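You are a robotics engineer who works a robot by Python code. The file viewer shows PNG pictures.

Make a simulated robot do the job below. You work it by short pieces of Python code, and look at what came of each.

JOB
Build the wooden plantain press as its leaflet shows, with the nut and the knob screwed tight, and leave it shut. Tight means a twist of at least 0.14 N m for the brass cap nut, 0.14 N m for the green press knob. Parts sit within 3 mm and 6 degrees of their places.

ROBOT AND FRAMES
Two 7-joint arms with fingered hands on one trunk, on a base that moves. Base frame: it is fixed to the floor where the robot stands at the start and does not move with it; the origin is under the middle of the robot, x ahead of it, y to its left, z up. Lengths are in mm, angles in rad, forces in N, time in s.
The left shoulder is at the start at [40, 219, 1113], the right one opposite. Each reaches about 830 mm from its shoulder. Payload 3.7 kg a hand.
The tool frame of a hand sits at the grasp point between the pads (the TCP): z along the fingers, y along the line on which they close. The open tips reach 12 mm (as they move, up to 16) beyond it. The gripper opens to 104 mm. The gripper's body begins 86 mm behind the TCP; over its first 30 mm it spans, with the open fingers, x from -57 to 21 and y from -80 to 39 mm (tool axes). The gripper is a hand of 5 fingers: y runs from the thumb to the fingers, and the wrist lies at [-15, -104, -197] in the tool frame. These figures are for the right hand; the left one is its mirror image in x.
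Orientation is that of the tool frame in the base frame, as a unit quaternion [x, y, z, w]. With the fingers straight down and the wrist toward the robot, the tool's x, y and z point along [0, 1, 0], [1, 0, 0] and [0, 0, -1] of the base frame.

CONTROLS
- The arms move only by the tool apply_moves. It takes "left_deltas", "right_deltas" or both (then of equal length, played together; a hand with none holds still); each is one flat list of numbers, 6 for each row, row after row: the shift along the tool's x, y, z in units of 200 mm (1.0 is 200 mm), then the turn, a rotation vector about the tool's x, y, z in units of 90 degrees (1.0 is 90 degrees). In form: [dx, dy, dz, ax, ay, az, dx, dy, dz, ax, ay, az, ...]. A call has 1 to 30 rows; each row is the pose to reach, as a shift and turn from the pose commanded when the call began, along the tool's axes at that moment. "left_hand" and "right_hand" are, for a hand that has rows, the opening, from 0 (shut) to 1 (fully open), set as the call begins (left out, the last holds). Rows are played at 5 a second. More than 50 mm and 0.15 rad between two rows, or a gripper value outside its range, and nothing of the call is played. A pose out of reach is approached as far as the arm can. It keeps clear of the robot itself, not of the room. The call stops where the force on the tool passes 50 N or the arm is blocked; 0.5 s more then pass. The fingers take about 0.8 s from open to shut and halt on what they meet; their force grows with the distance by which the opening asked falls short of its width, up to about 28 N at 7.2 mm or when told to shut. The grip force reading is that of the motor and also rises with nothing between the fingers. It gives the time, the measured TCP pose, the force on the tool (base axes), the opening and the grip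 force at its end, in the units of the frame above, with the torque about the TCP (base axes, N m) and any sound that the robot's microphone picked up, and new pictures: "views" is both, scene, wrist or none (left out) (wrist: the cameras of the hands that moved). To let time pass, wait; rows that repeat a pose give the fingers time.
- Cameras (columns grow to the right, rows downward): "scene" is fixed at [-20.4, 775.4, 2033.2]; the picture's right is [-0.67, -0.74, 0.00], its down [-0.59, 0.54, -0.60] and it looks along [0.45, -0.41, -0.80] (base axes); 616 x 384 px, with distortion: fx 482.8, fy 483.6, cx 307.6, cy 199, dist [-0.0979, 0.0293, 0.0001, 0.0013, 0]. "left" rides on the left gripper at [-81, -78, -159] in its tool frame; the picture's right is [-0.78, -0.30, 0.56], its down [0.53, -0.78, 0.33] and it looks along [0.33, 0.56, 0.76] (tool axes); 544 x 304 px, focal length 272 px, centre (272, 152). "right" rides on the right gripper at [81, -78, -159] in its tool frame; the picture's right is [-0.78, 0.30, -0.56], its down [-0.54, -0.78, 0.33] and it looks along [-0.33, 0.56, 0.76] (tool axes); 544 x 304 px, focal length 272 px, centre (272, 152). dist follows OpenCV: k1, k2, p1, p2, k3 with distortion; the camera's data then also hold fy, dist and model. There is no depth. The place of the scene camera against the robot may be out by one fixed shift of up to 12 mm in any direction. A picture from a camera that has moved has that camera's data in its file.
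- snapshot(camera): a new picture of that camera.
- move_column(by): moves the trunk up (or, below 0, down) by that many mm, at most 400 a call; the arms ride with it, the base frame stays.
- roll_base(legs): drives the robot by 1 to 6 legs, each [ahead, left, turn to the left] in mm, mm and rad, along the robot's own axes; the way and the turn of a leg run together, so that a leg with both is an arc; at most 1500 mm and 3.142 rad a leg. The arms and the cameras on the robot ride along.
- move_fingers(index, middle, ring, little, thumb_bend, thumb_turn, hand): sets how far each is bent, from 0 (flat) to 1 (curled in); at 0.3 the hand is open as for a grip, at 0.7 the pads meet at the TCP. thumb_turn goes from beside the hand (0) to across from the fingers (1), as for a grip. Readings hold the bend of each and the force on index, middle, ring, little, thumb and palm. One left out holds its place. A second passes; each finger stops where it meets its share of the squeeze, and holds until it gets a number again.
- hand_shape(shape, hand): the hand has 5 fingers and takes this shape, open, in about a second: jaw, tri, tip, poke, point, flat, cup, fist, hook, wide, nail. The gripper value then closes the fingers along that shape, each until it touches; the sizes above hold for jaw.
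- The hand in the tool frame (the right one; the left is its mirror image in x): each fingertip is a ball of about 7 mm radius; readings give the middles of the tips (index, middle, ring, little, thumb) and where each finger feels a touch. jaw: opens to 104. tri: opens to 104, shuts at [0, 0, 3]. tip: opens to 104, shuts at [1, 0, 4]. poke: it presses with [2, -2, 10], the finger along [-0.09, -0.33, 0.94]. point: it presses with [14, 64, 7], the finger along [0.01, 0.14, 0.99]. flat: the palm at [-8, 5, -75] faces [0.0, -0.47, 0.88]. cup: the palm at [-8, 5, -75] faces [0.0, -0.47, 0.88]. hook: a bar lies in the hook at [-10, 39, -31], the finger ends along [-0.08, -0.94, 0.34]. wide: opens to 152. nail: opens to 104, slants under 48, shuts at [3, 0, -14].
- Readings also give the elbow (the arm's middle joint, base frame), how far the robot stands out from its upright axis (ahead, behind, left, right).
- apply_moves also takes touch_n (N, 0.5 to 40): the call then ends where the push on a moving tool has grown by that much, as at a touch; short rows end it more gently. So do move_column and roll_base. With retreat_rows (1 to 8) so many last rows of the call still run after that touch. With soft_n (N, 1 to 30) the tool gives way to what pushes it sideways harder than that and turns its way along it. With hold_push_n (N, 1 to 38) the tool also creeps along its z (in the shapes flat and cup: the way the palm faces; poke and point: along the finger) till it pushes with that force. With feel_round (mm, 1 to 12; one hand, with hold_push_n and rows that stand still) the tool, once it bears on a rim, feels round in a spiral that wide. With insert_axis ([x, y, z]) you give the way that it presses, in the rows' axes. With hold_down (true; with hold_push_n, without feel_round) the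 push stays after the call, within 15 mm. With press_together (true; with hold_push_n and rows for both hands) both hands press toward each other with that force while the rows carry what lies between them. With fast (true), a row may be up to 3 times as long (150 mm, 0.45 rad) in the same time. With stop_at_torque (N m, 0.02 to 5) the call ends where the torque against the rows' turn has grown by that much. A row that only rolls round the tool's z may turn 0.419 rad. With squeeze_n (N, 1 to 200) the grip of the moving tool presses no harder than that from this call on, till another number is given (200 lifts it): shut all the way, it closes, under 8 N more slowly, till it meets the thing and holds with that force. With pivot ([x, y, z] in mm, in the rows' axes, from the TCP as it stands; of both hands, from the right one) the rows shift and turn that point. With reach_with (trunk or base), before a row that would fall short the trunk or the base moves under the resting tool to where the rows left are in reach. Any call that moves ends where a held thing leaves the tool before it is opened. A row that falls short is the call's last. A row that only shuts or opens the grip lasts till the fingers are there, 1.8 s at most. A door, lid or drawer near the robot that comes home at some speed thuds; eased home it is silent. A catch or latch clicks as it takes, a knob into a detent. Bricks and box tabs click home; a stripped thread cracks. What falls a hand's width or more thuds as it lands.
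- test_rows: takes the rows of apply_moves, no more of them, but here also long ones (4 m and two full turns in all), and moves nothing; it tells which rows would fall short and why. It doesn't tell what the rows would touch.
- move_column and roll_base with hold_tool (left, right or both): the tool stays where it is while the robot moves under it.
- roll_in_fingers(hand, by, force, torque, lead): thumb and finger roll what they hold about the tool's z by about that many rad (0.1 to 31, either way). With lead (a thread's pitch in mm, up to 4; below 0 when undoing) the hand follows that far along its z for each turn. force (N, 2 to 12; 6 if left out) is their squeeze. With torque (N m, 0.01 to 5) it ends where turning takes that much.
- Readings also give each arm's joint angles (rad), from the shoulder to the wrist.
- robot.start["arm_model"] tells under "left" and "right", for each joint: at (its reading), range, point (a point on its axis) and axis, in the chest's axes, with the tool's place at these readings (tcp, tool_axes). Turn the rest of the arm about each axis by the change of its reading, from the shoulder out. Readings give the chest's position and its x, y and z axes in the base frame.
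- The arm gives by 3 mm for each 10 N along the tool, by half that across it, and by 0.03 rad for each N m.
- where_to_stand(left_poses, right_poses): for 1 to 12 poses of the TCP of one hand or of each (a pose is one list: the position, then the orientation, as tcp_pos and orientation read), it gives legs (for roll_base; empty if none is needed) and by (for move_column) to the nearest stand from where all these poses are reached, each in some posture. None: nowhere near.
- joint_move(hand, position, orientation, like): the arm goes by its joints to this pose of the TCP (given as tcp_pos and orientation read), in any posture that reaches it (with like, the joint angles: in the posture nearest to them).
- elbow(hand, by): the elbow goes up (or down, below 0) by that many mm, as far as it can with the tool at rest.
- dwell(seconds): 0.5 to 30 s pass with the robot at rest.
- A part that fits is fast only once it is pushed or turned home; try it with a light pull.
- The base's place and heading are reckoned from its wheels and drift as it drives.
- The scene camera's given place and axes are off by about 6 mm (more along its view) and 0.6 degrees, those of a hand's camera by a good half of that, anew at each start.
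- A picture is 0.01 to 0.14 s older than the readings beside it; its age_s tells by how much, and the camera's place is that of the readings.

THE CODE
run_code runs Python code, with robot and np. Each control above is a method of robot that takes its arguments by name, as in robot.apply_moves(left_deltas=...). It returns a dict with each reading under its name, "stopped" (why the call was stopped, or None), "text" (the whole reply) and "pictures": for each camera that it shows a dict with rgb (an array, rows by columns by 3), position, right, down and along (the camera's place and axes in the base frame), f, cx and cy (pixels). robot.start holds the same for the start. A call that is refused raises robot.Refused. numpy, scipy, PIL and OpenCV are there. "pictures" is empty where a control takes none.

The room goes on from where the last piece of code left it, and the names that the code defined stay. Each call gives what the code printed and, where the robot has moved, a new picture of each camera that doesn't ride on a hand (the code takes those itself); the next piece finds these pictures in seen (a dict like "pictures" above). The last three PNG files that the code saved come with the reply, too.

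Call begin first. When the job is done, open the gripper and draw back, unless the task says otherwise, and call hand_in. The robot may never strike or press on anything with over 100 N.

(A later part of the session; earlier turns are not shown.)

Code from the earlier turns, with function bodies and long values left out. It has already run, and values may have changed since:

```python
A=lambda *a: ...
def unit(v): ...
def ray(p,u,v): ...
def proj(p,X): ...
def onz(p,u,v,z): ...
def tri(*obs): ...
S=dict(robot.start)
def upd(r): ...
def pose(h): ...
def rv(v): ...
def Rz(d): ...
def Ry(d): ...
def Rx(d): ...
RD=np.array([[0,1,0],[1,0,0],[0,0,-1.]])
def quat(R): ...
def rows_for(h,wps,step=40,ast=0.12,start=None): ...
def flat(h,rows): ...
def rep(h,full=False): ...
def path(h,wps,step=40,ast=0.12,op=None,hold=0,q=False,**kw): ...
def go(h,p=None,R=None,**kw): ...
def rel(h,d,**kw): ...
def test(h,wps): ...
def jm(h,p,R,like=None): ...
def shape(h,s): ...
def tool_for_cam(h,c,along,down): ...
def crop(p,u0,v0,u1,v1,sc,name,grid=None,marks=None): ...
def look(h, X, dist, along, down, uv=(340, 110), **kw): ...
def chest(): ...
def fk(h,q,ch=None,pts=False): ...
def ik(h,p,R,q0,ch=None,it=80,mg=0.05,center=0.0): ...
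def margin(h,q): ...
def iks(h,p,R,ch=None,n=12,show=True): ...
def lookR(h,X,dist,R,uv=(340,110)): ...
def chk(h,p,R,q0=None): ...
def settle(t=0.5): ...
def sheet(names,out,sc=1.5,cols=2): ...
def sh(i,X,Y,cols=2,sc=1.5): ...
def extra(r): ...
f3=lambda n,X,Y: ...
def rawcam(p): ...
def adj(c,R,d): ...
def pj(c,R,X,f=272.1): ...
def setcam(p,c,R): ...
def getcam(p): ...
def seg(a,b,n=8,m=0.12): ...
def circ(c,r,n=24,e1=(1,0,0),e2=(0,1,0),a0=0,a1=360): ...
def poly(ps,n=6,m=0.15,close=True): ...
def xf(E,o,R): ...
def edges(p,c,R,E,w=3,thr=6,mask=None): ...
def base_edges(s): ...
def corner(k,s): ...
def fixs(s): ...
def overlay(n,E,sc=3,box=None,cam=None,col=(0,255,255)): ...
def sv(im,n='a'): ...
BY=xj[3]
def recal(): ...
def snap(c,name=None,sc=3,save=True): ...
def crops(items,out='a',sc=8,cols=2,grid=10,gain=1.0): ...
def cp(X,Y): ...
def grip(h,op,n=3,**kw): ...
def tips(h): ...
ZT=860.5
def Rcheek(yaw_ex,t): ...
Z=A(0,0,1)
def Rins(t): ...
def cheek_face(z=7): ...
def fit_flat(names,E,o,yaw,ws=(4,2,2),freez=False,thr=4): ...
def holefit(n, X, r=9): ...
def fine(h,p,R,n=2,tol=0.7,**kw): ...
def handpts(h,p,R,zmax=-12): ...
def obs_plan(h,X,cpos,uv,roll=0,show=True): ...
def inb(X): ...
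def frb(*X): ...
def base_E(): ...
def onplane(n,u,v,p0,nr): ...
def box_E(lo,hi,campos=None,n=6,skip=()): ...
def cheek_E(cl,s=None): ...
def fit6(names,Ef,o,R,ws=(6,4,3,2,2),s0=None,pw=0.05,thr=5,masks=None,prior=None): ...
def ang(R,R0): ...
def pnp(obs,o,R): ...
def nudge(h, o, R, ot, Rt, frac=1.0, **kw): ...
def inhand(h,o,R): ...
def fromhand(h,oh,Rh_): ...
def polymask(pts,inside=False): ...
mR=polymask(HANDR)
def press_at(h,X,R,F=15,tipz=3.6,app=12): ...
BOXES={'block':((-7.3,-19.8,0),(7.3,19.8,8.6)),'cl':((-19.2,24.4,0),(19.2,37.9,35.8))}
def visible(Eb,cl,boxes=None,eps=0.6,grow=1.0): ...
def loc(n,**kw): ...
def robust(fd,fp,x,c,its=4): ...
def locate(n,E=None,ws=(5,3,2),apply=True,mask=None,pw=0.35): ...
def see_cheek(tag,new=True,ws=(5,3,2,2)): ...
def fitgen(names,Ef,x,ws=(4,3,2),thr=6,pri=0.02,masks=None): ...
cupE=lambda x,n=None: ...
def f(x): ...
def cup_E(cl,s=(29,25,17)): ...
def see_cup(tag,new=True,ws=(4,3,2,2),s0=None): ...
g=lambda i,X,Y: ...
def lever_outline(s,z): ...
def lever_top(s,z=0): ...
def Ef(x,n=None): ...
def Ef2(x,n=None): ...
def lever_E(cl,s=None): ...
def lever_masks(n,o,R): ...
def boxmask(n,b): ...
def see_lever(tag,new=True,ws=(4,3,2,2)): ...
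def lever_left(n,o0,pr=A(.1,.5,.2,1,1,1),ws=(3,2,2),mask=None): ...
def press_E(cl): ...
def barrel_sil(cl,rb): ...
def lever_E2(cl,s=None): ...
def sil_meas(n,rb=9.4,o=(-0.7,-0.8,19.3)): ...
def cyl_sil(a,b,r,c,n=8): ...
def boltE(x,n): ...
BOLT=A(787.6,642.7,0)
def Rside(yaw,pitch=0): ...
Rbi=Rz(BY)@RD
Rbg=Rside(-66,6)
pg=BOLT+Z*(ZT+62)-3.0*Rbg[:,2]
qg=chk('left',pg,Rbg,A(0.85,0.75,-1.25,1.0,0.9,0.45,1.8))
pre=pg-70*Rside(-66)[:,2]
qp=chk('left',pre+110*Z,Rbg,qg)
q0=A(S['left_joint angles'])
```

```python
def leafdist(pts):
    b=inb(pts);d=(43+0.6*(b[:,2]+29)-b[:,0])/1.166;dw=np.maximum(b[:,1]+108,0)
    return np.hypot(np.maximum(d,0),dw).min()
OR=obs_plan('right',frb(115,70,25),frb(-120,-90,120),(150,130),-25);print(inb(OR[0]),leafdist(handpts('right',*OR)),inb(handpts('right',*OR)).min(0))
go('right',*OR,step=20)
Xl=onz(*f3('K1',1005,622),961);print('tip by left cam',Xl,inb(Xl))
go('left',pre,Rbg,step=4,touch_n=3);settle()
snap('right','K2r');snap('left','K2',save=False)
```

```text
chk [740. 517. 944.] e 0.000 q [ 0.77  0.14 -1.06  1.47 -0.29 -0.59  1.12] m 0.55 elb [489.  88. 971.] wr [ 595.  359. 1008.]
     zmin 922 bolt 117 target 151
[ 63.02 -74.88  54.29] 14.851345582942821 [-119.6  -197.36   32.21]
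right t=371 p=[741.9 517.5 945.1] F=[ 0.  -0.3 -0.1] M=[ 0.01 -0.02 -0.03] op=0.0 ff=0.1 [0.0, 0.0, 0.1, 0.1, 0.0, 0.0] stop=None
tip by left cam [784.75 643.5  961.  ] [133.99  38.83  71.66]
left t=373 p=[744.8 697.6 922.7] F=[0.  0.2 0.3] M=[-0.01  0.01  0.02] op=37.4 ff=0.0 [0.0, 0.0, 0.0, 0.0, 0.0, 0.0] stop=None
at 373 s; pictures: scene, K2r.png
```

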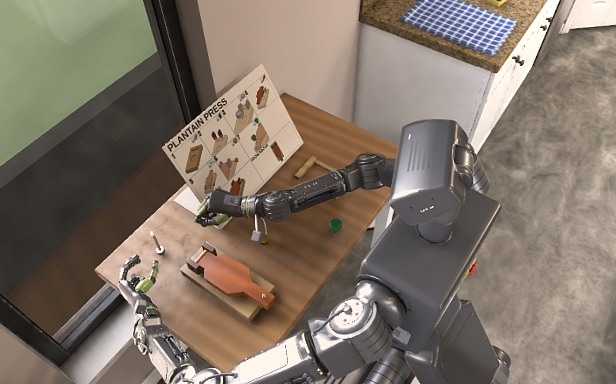

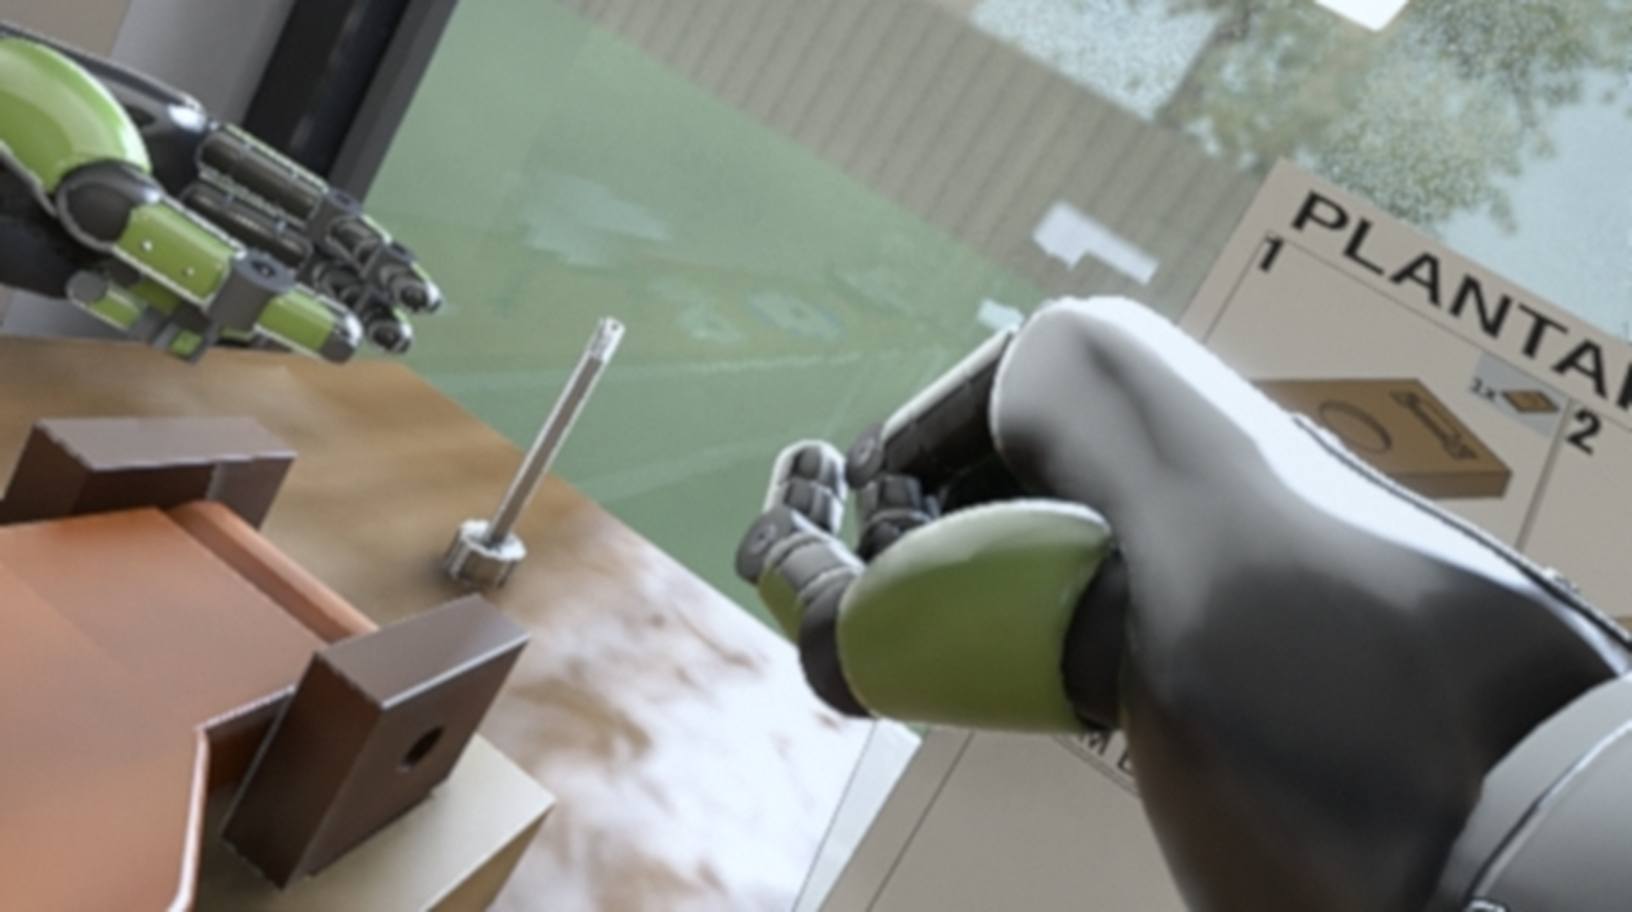

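```python
zh=Rside(-66)[:,2]
go('left',pg-22*zh,Rbg,step=5,touch_n=3);settle()
snap('right','K3r',save=False);snap('left','K3',save=False)
E=boltE([787.6,642.7,3.65,11.4],'K3')
crops([('K2',310,190,60,50,boltE([787.6,642.7,3.65,11.4],'K2')),('K3',290,190,60,50,E),('K3r',165,135,60,50,boltE([787.6,642.7,3.65,11.4],'K3r'))],sc=6)
```

```text
left t=375 p=[773.1 664.5 921.5] F=[ 0.2 -0.7  0. ] M=[-0.02 -0.02  0.03] op=37.4 ff=0.0 [0.0, 0.1, 0.0, 0.0, 0.0, 0.0] stop=None
at 376 s; pictures: scene, a.png
```

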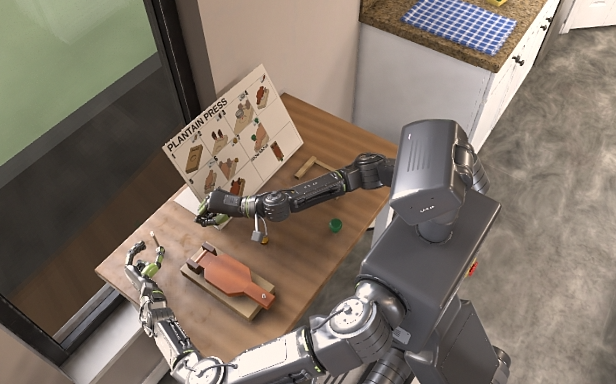

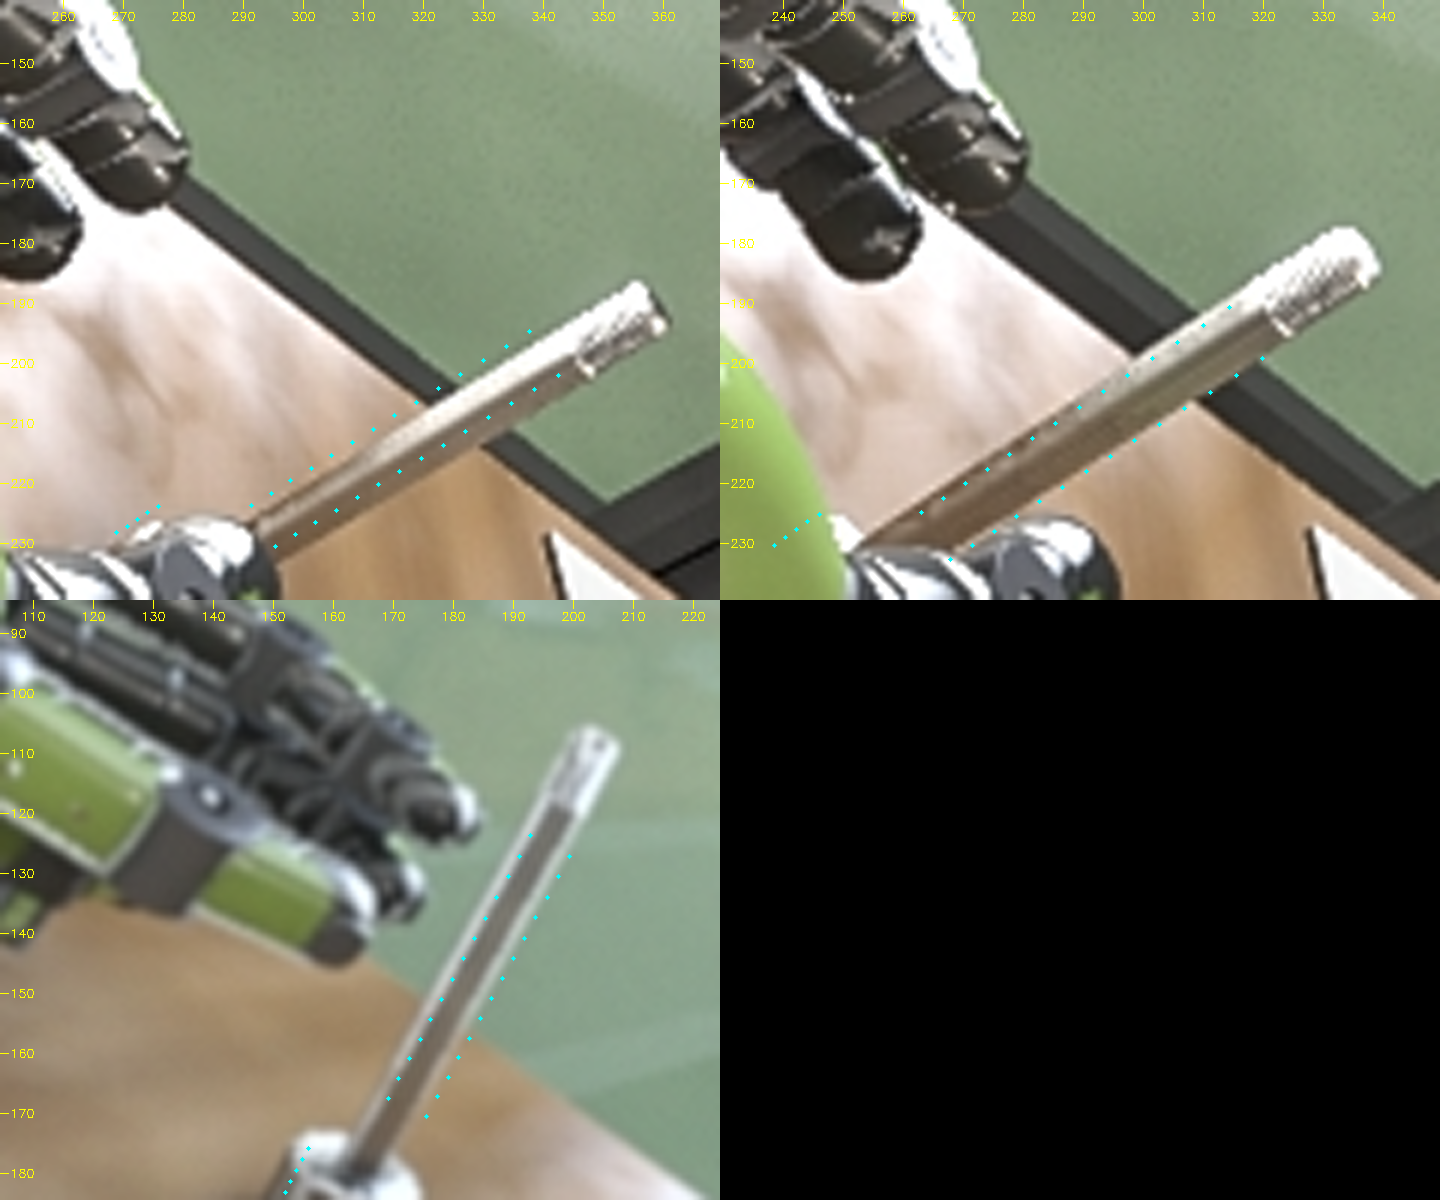

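```python
rel('left',22.5*zh,step=4,touch_n=3);settle()
snap('right','K4r',save=False);snap('left','K4',save=False)
tp=tips('left')[[0,1,4]]
p,R=pose('left');print('bolt in tool',R.T@(BOLT+Z*p[2]-p),S['left_fingertips'])
crops([('K4',280,190,60,50,np.vstack([boltE([787.6,642.7,3.65,11.4],'K4')[:,:3],tp])),('K4r',175,135,60,50,np.vstack([boltE([787.6,642.7,3.65,11.4],'K4r')[:,:3],tp]))],sc=6)
```

```text
left t=377 p=[787.5 646.5 921.5] F=[-0.7 -0.2 -0.3] M=[-0.02  0.04 -0.01] op=37.4 ff=0.0 [0.0, 0.0, 0.0, 0.1, 0.0, 0.0] stop=None
bolt in tool [-0.3  -2.03  2.71] [[-9.4, 25.9, 3.6], [8.6, 25.9, 3.8], [25.6, -7.4, -54.8], [36.9, -8.4, -62.4], [-0.4, -26.0, 3.5]]
at 378 s; pictures: scene, a.png
```

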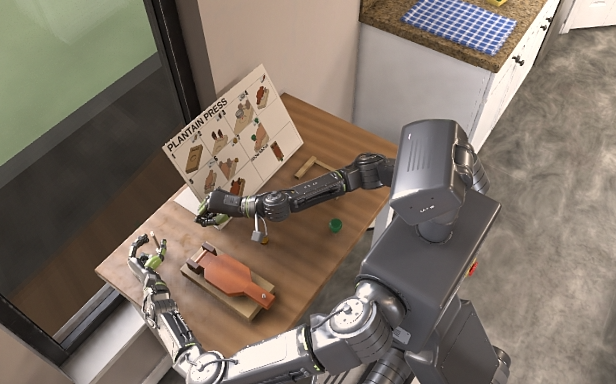

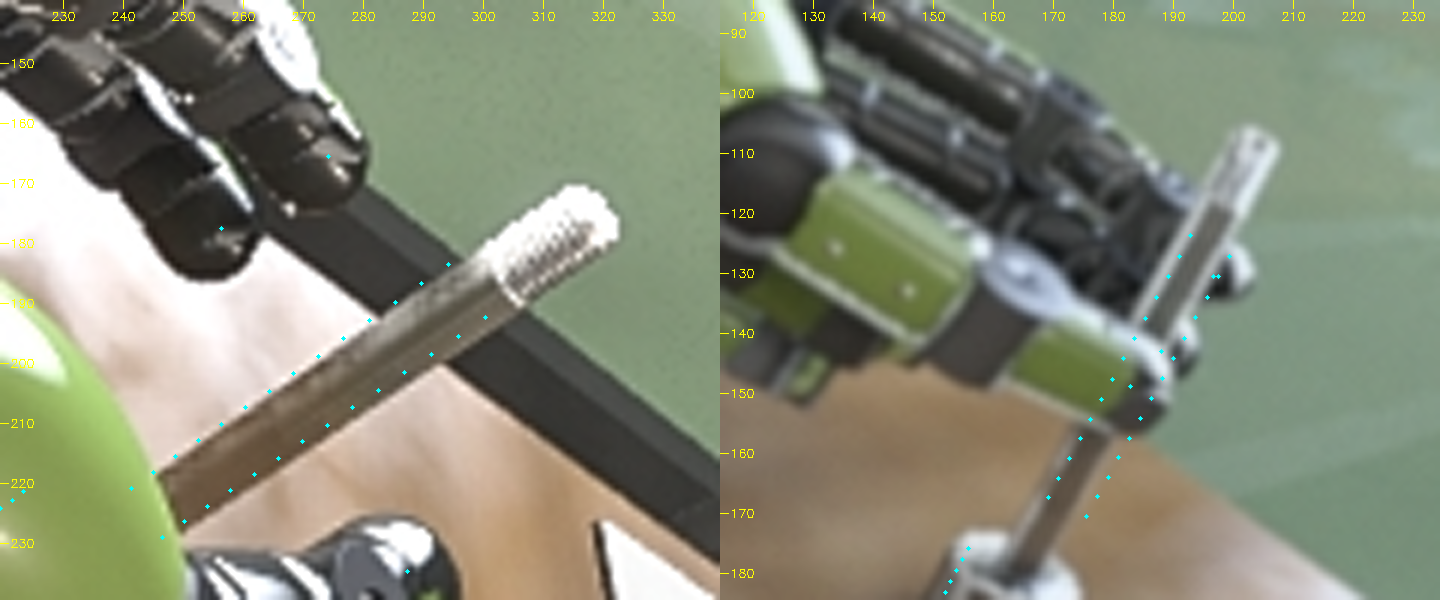

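```python
p,R=pose('left');rel('left',-1.5*R[:,1]-0.5*R[:,2],q=True)
grip('left',0.17,n=3);print(S['left_fingertips'])
grip('left',0.0,n=6,squeeze_n=7);rep('left');print(S['left_fingertips'],S['left_touch'])
grip('left',0.0,n=4,squeeze_n=14);rep('left');print(S['left_fingertips'],S['left_touch'])
snap('right','K5r',save=False);snap('left','K5',save=False)
rel('left',8*Z,step=2,hold=3);print(S['left_mean force'],S['left_touch'])
snap('right','K6r',save=False);snap('left','K6',save=False)
crops([('K5',280,190,60,55),('K5r',175,145,60,55),('K6',280,190,60,55),('K6r',175,145,60,55)],sc=6)
```

```text
[[-9.3, 15.8, 4.2], [8.9, 15.5, 4.4], [25.6, -7.4, -54.8], [35.3, -8.4, -62.5], [0.6, -15.7, 3.3]]
left t=382 p=[784.3 646.3 922. ] F=[ 0.4  0.4 -0.4] M=[0.01 0.   0.  ] op=1.5 ff=7.2 [4.4, 2.7, 0.0, 0.0, 7.1, 0.0] stop=None
[[-8.6, 6.5, 4.8], [9.1, 8.5, 3.9], [23.9, -7.4, -63.3], [35.1, -7.5, -67.7], [0.1, -10.6, 3.1]] [[-9.1, 1.8, 3.9], [9.1, 2.0, 5.4], None, None, [-0.5, -5.5, 2.9]]
left t=383 p=[784.1 646.2 921.8] F=[-0.3  0.3  0.8] M=[0.03 0.03 0.01] op=1.1 ff=14.0 [8.0, 6.1, 0.1, 0.1, 14.2, 0.0] stop=None
[[-10.4, 5.7, 4.1], [7.9, 7.3, 4.4], [25.4, -4.4, -64.8], [36.6, -6.1, -70.1], [0.1, -10.6, 3.1]] [[-9.4, 1.4, 4.2], [8.0, 3.2, 5.0], None, None, [0.0, -5.6, 4.1]]
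left t=384 p=[783.9 647.5 930.2] F=[-0.4 -0.2 -0.7] M=[-0.02  0.   -0.01] op=1.1 ff=14.5 [7.9, 6.2, 0.0, 0.0, 14.4, 0.0] stop=None
[-0.18, 0.05, -0.46] [[-9.6, 1.7, 4.8], [9.9, 3.2, 4.8], None, None, [-0.7, -6.5, 3.9]]
at 384 s; pictures: scene, a.png
```

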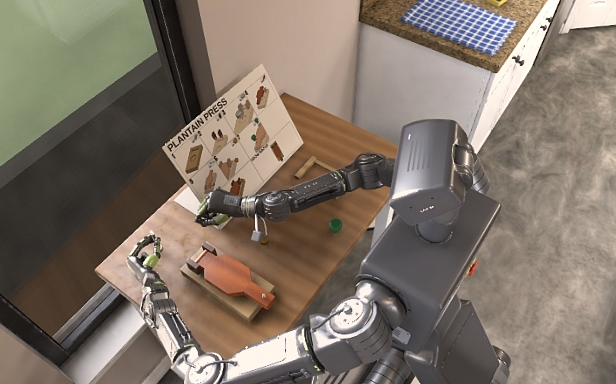

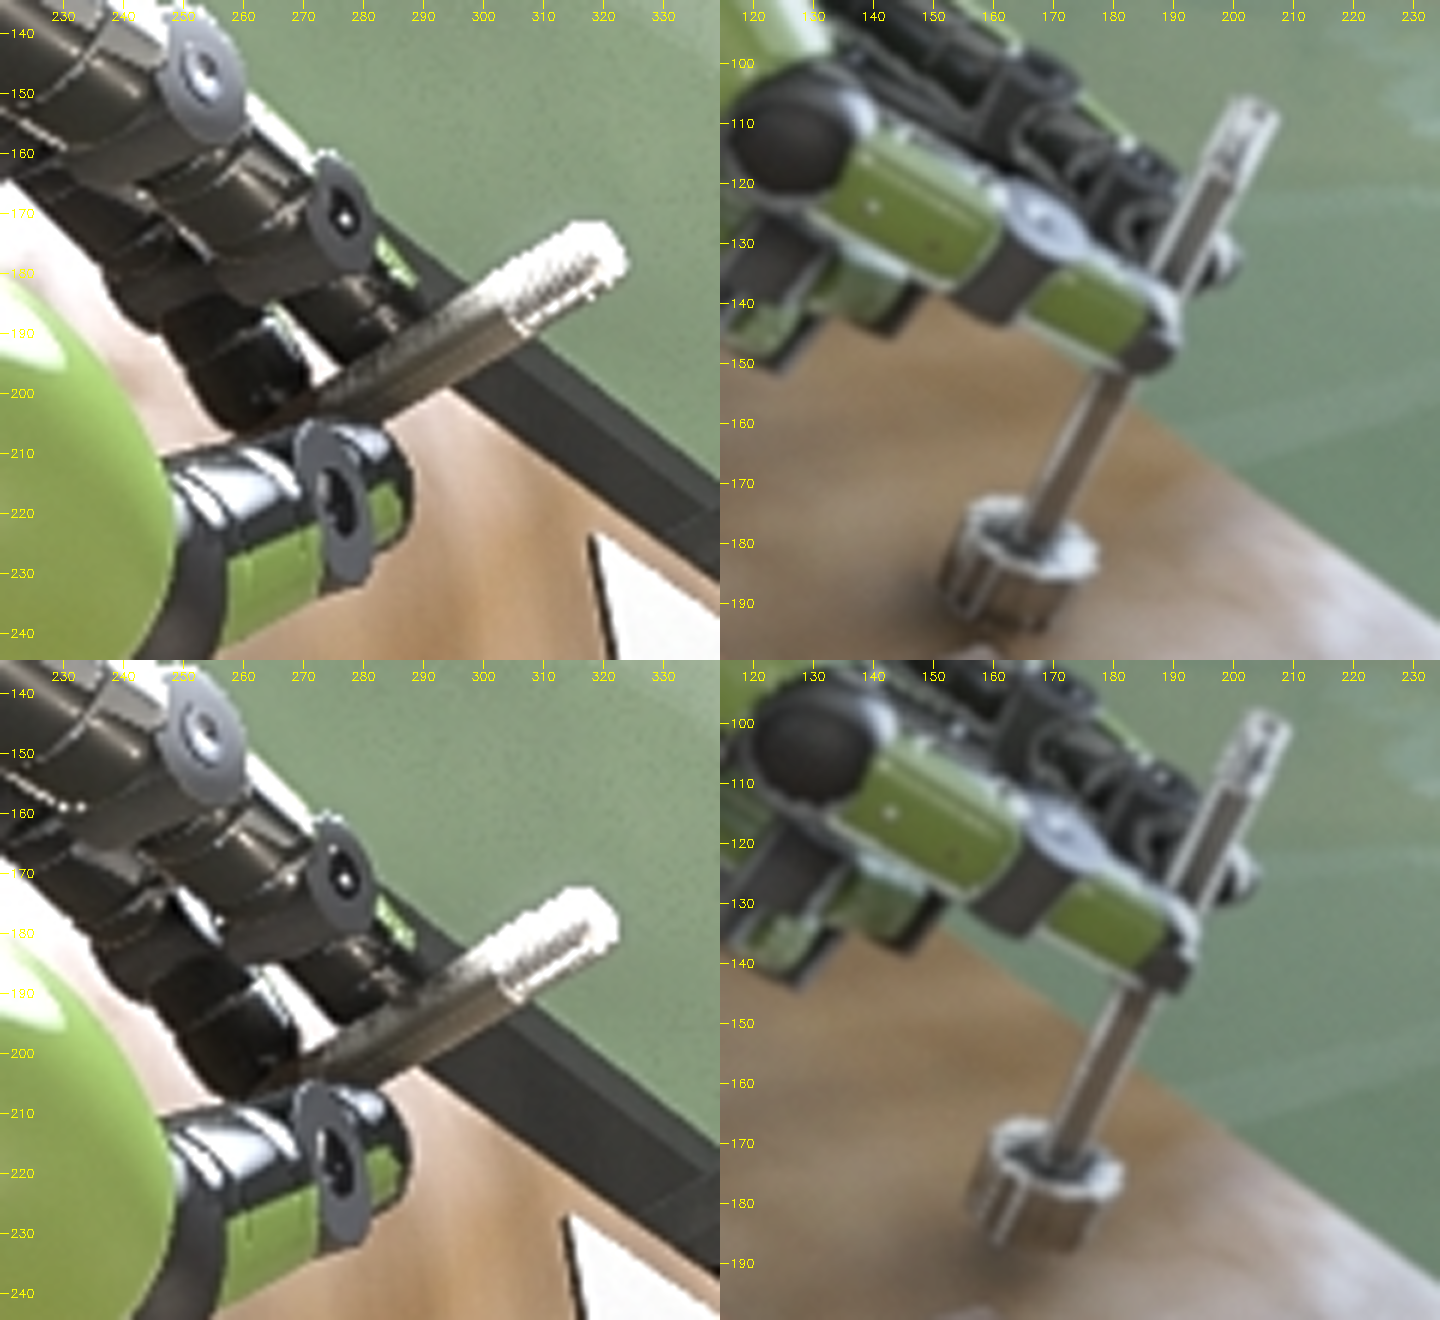

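```python
def pressdist(pts):
    b=inb(pts);ds=[]
    for lo,hi in list(BOXES.values())+[((-207,-55,-29),(35,55,0)),((-400,-900,-60),(400,184,-29))]:
        ds.append(np.linalg.norm(np.maximum(np.maximum(A(lo)-b,b-A(hi)),0),axis=1).min())
    return min(ds)
def oplan(h,X,c,uv,roll):
    p,R=obs_plan(h,frb(*X),frb(*c),uv,roll,show=False);chk(h,p,R);hp=handpts(h,p,R)
    print('     tcp',inb(p).round(),'wrist',inb(hp[-2]).round(),'leaf %.0f press %.0f'%(leafdist(hp),pressdist(hp)));return p,R
rel('left',60*Z,step=8)
for c in [(-170,55,90),(-190,60,100)]:
    for uv,roll in [((150,150),-40),((130,180),-35),((130,170),-55)]:
        print(c,uv,roll);oplan('right',(0,50,18.6),c,uv,roll)
```

```text
left t=386 p=[783.6 647.  989.9] F=[0.3 0.4 0. ] M=[ 0.01 -0.01  0.  ] op=1.1 ff=13.9 [8.3, 5.9, 0.1, 0.0, 14.5, 0.0] stop=None
(-170, 55, 90) (150, 150) -40
  chk [667. 544. 931.] e 0.000 q [ 0.62 -0.27 -1.16  1.34 -0.87 -1.3   1.15] m 0.13 elb [418. 205. 950.] wr [ 461.  490. 1001.]
     tcp [ -3. -33.  42.] wrist [-215.  -41.  112.] leaf 95 press 0
(-170, 55, 90) (130, 180) -35
  chk [670. 544. 943.] e 0.000 q [ 0.58 -0.27 -1.16  1.32 -1.03 -1.26  1.29] m 0.13 elb [410. 203. 944.] wr [457. 489. 987.]
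     tcp [  0. -33.  54.] wrist [-219.  -41.   98.] leaf 101 press 2
(-170, 55, 90) (130, 170) -55
  chk [676. 557. 965.] e 0.000 q [ 0.71 -0.26 -1.2   1.34 -0.82 -1.26  0.92] m 0.14 elb [440. 208. 967.] wr [ 468.  495. 1020.]
     tcp [  9. -22.  76.] wrist [-207.  -37.  131.] leaf 117 press 20
(-190, 60, 100) (150, 150) -40
  chk [645. 540. 940.] e 0.000 q [ 0.57 -0.29 -1.16  1.4  -0.91 -1.36  1.09] m 0.11 elb [404. 208. 943.] wr [ 438.  492. 1011.]
     tcp [-25. -32.  50.] wrist [-237.  -34.  122.] leaf 119 press 3
(-190, 60, 100) (130, 180) -35
  chk [648. 540. 952.] e 0.000 q [ 0.53 -0.29 -1.16  1.39 -1.06 -1.32  1.24] m 0.12 elb [396. 206. 938.] wr [434. 491. 998.]
     tcp [-22. -32.  63.] wrist [-241.  -35.  109.] leaf 125 press 11
(-190, 60, 100) (130, 170) -55
  chk [654. 553. 974.] e 0.000 q [ 0.67 -0.28 -1.2   1.4  -0.85 -1.32  0.86] m 0.12 elb [428. 212. 960.] wr [ 445.  496. 1030.]
     tcp [-13. -21.  84.] wrist [-229.  -32.  141.] leaf 138 press 29
at 386 s; pictures: scene
```

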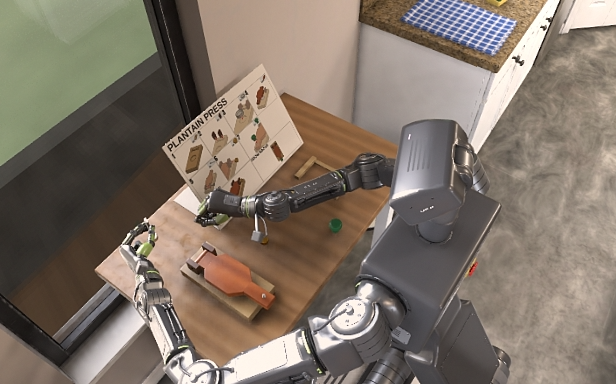

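```python
LP=handpts('left',frb(0,62,22),Rbi,10)
def hh(p,R): return np.linalg.norm(handpts('right',p,R)[:,None]-LP[None],axis=2).min()
for c,uv,roll in [((-200,-50,140),(140,150),-30),((-210,-10,130),(120,150),-35),((-220,20,130),(110,160),-35)]:
    print(c,uv,roll);p,R=oplan('right',(0,70,18.6),c,uv,roll);print('     hands',hh(p,R))
q0=A(S['left_joint angles']);q1=chk('left',frb(10,100,85),Rbi,A(0.98,0.99,-1.06,1.82,0.81,-1.18,0.82))
JP=[fk('left',q0+(q1-q0)*t) for t in np.linspace(0,1,13)]
for p,R in JP: print(inb(p).round(),'head',inb(p+62*R[:,0]).round(),'press %.0f'%pressdist(np.vstack([handpts('left',p,R,10),p+62*R[:,0],p-40*R[:,0]])))
print(inb(pose('left')[0]))
```

```text
(-200, -50, 140) (140, 150) -30
  chk [654. 528. 958.] e 0.000 q [ 0.71  0.09 -1.14  1.74 -0.3  -0.96  0.98] m 0.49 elb [475. 101. 956.] wr [ 506.  381. 1040.]
     tcp [-19. -46.  68.] wrist [-194. -157.  151.] leaf 98 press 26
     hands 32.29392991130279
(-210, -10, 130) (120, 150) -35
  chk [647. 529. 965.] e 0.000 q [ 0.63 -0.04 -1.14  1.71 -0.58 -1.14  0.97] m 0.36 elb [445. 139. 940.] wr [ 468.  415. 1037.]
     tcp [-26. -43.  76.] wrist [-225. -115.  147.] leaf 118 press 29
     hands 12.288495748320887
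(-220, 20, 130) (110, 160) -35
  chk [632. 530. 972.] e 0.000 q [ 0.54 -0.16 -1.14  1.67 -0.81 -1.25  0.99] m 0.25 elb [414. 169. 930.] wr [ 435.  442. 1034.]
     tcp [-40. -39.  83.] wrist [-250.  -82.  145.] leaf 140 press 34
     hands 21.31217473797087
  chk [650. 676. 974.] e 0.000 q [ 1.14  1.02 -1.07  1.8   0.96 -1.25  0.74] m 0.71 elb [ 281.  788. 1125.] wr [ 545.  668. 1172.]
[134.  41. 103.] head [131.  48.  42.] press 71
[136.  41.  98.] head [132.  54.  38.] press 67
[136.  41.  93.] head [131.  61.  35.] press 64
[133.  42.  89.] head [126.  69.  33.] press 62
[128.  44.  84.] head [120.  77.  33.] press 62
[121.  47.  80.] head [111.  86.  33.] press 55
[111.  51.  77.] head [100.  95.  36.] press 49
[98. 56. 75.] head [ 88. 106.  40.] press 48
[84. 62. 74.] head [ 74. 116.  46.] press 39
[68. 70. 75.] head [ 60. 127.  53.] press 39
[50. 79. 77.] head [ 44. 139.  62.] press 41
[31. 89. 80.] head [ 27. 150.  73.] press 49
[ 10. 100.  85.] head [ 10. 162.  85.] press 53
[133.63  42.49 100.56]
at 386 s; pictures: none, as the robot has not moved
```

```python
for c,uv,roll in [((-235,-110,115),(150,150),-30),((-260,-70,110),(150,150),-30),((-250,-100,120),(110,150),-20)]:
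    print(c,uv,roll);p,R=oplan('right',(0,70,18.6),c,uv,roll);print('     hands',hh(p,R),'knob',np.linalg.norm(handpts('right',p,R)-A(499,226,890),axis=1).min())
```

```text
(-235, -110, 115) (150, 150) -30
  chk [631. 492. 956.] e 0.000 q [ 0.56  0.26 -1.08  1.89 -0.39 -0.68  0.99] m 0.62 elb [445.  40. 932.] wr [ 499.  319. 1006.]
     tcp [-49. -75.  67.] wrist [-215. -216.  117.] leaf 119 press 41
     hands 71.52030034808583 knob 149.20846136303223
(-260, -70, 110) (150, 150) -30
  chk [608. 498. 954.] e 0.000 q [ 0.44  0.14 -1.1   1.91 -0.65 -0.87  1.04] m 0.54 elb [408.  72. 908.] wr [ 449.  347. 1001.]
     tcp [-70. -65.  64.] wrist [-257. -178.  111.] leaf 142 press 24
     hands 67.4191233589215 knob 171.59241702443185
(-250, -100, 120) (110, 150) -20
  chk [622. 467. 955.] e 0.000 q [ 0.38  0.2  -1.02  1.96 -0.66 -0.83  1.15] m 0.55 elb [396.  49. 903.] wr [460. 319. 997.]
     tcp [-63. -98.  66.] wrist [-253. -207.  108.] leaf 133 press 50
     hands 92.56231829853886 knob 147.51724657105825
at 386 s; pictures: none, as the robot has not moved
```

```python
OR2=obs_plan('right',frb(0,70,18.6),frb(-235,-110,125),(150,150),-30,show=False)
r=upd(robot.elbow(hand='right',by=60));extra(r);print(S['right_elbow'])
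go('right',*OR2,step=15);rep('right',True)
p0,R0=pose('left');d0=p0-JP[0][0]
path('left',[(p+d0*(1-i/12)+Z*10*np.sin(np.pi*i/12),R) for i,(p,R) in enumerate(JP)][1:],step=15,ast=0.07);rep('left',True);print(S['left_touch'])
settle();snap('left','K7');snap('right','K7r')
```

```text
[549.5, 73.7, 1054.2]
right t=390 p=[629.  487.6 958.9] F=[0.8 0.  0.5] M=[ 0.   -0.02 -0.01] op=0.0 ff=0.0 [0.0, 0.1, 0.0, 0.1, 0.0, 0.0] stop=None
right t=390 p=[629.  487.6 958.9] F=[0.8 0.  0.5] M=[ 0.   -0.02 -0.01] op=0.0 ff=0.0 [0.0, 0.1, 0.0, 0.1, 0.0, 0.0] stop=None
  R cols [[-0.745, 0.666, 0.036], [0.476, 0.493, 0.728], [0.467, 0.56, -0.684]] 
  q [1.089, 0.386, -1.639, 1.93, -0.426, -0.939, 1.614] elb [539.7, 23.6, 1047.6] 
  tips [[5.2, -5.6, -59.0], [-9.5, -7.1, -58.0], [-25.5, -10.3, -62.5], [-37.6, -10.0, -67.0], [19.5, 17.8, -19.3]]
   >> stopped in row 19 (left hand): the held thing left the tool; the commanded pose is now the measured one
left t=394 p=[722.7 656.6 973.2] F=[ 1.  -0.2  0.5] M=[-0.02  0.    0.  ] op=0.0 ff=14.4 [0.0, 0.1, 0.0, 0.0, 0.1, 0.0] stop=stopped in row 19 (left hand): the held thing left the tool; the commanded pose is now the measured one
left t=394 p=[722.7 656.6 973.2] F=[ 1.  -0.2  0.5] M=[-0.02  0.    0.  ] op=0.0 ff=14.4 [0.0, 0.1, 0.0, 0.0, 0.1, 0.0] stop=stopped in row 19 (left hand): the held thing left the tool; the commanded pose is now the measured one
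  R cols [[-0.335, 0.849, -0.408], [0.898, 0.419, 0.133], [0.283, -0.322, -0.903]] 
  q [1.553, 1.019, -1.724, 1.656, 0.997, -0.649, 1.297] elb [294.0, 790.3, 1183.4] 
  tips [[-8.4, 2.0, 3.5], [10.4, 3.4, 2.1], [25.4, -4.4, -64.8], [36.6, -6.1, -70.1], [-0.5, -3.5, 1.3]]
[[-8.7, 0.9, 4.7], [9.8, 2.1, 4.5], None, None, [-1.7, -5.7, 3.5]]
at 395 s; pictures: scene, K7.png, K7r.png
```

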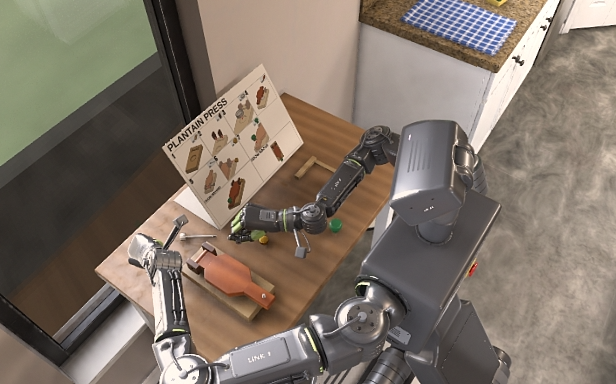

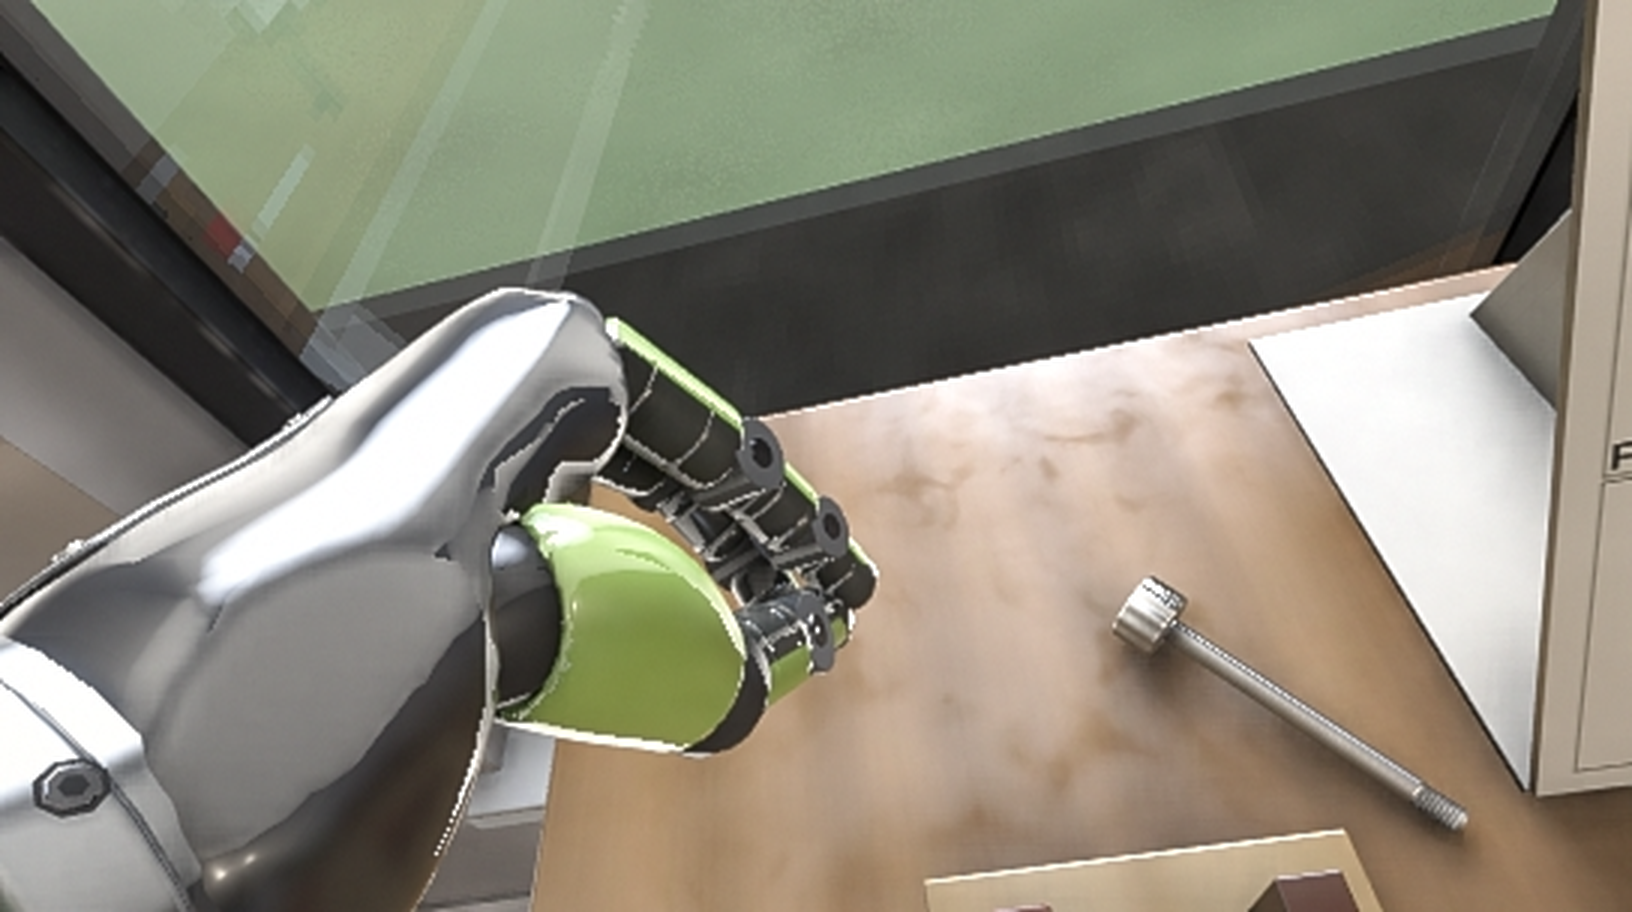

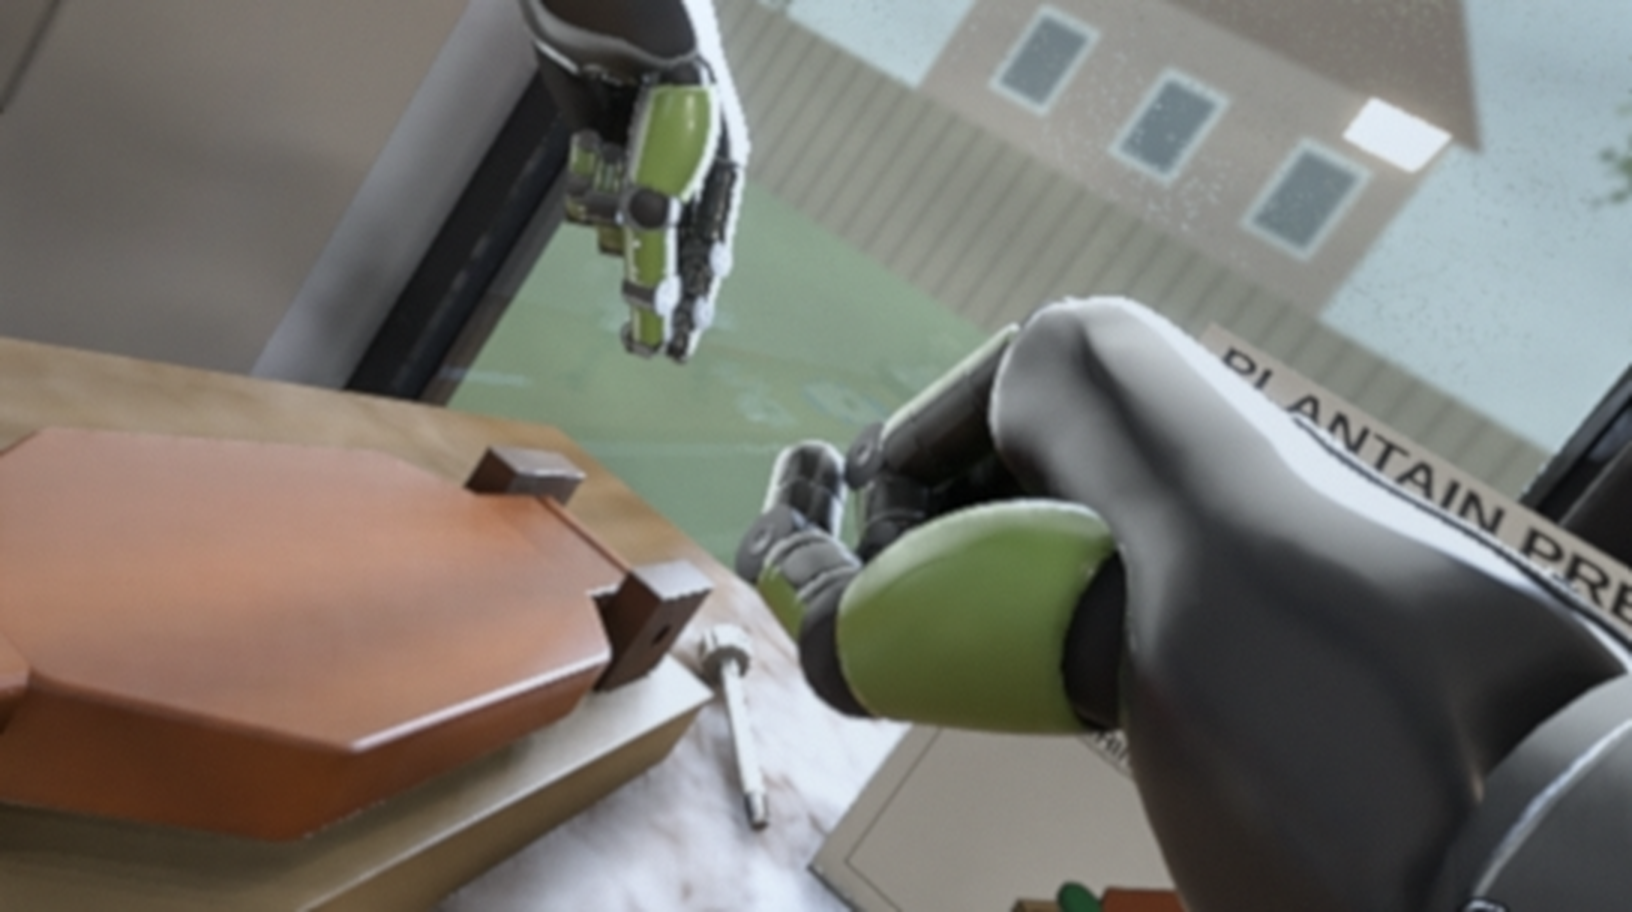

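```python
grip('left',0.4,n=3);settle(2)
snap('left','K8',save=False);snap('right','K8r',save=False)
hd=onz(*f3('K7',1150,614),ZT+11);tp_=onz(*f3('K7',1463,824),ZT+3.7);print(inb(hd),inb(tp_),np.linalg.norm(hd-tp_))
print(tri(f3('K7',1463,824),f3('K7r',760,822)))
loc('K8r',mask=mR,ws=(7,5,3,2),apply=False)
sheet(['K7','K8','K7r','K8r'],'a')
```

```text
[110.84 -29.73 -17.84] [ 36.76 -91.57 -25.14] 96.77020270145445
(array([718.75, 494.25, 862.93]), array([0.4, 0.4]))
locate K8r [ 0.13 -1.74  0.66 -0.94  0.9  -0.93] med 0.17 inl 91/122 origin shift [-1.02  0.27 -1.03]
at 398 s; pictures: scene, a.png
```

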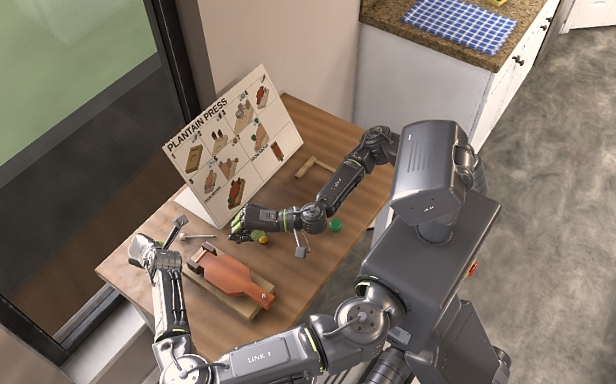

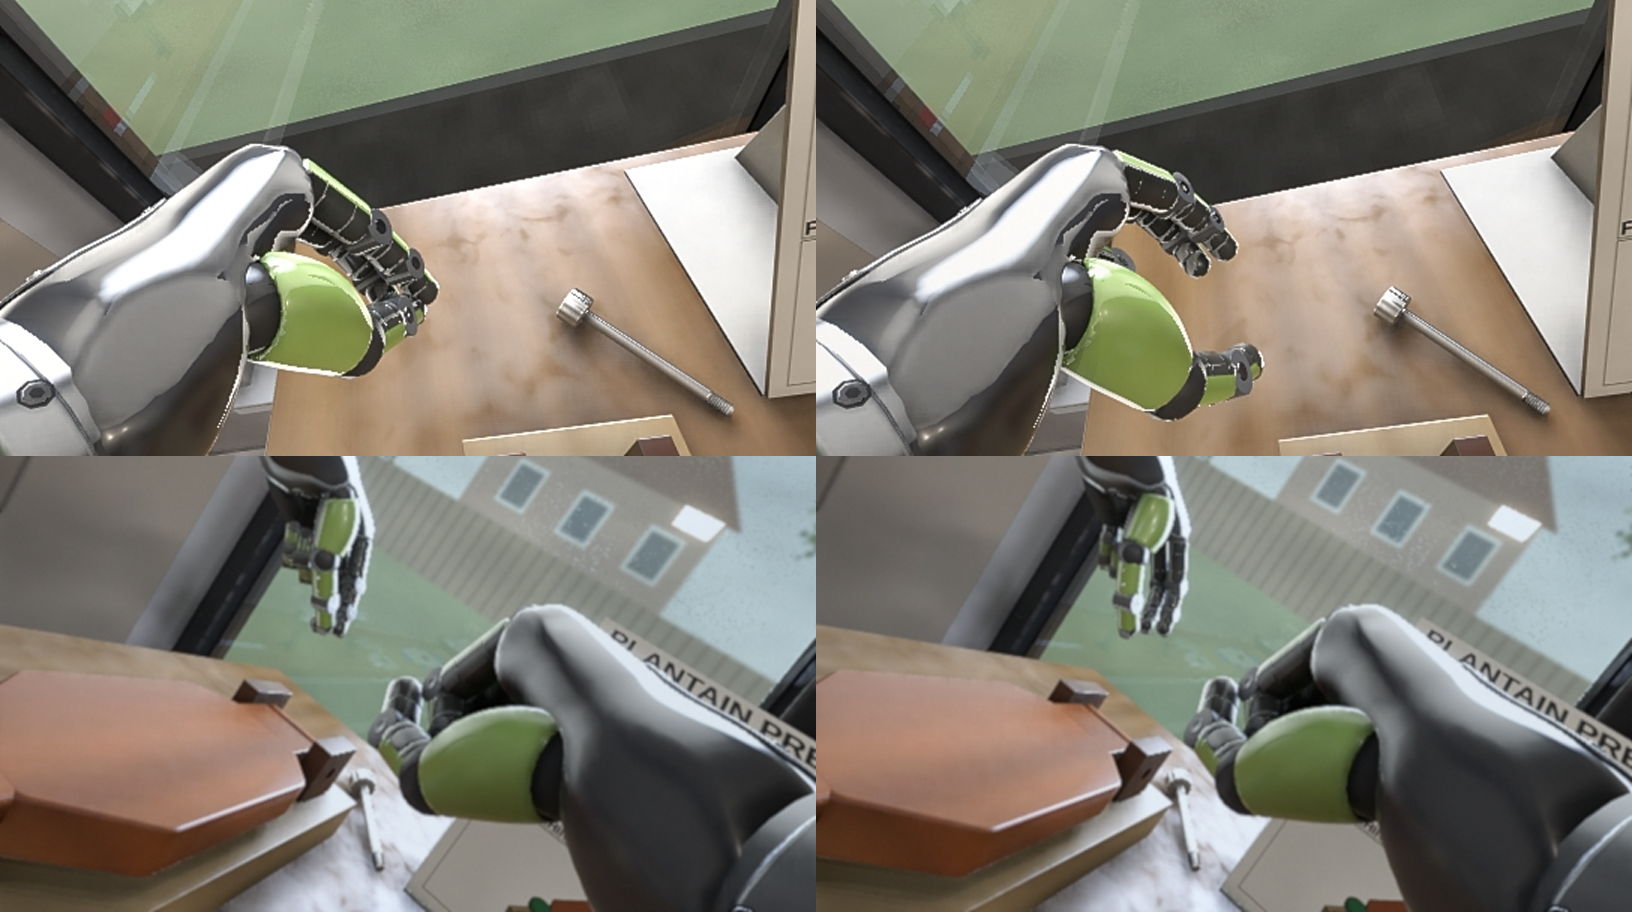

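```python
def Rbolt(hd,tp):
    x=unit(hd-tp);y=unit(np.cross(-Z,x));z=np.cross(x,y);return np.stack([x,y,z],1)
Rb2=Rbolt(hd,tp_);pb=hd-4.5*Rb2[:,2]*0
q=chk('left',hd+2*Z,Rb2);chk('left',hd+50*Z,Rb2)
hp=handpts('left',hd+2*Z,Rb2,10);print(leafdist(hp),np.linalg.norm(hp[:,None]-handpts('right',*pose('right'))[None],axis=2).min())
test('left',[(hd+60*Z,Rb2),(hd+2*Z,Rb2)])
```

```text
chk [777. 572. 874.] e 0.000 q [ 1.13  0.48 -1.07  1.    1.35 -0.98 -0.54] m 0.88 elb [ 404.  680. 1076.] wr [ 694.  635. 1071.]
  chk [777. 572. 922.] e 0.000 q [ 1.21  0.51 -1.09  1.07  1.37 -1.05 -0.48] m 0.91 elb [ 407.  689. 1099.] wr [ 694.  635. 1119.]
32.393749842628296 60.66578122697729
every row is in reach
left fingertips at the last pose, as now bent (base frame): [[793.0, 549.0, 869.0], [805.0, 562.0, 871.0], [784.0, 593.0, 931.0], [790.0, 602.0, 938.0], [754.0, 590.0, 871.0]]
at 398 s; pictures: scene
```

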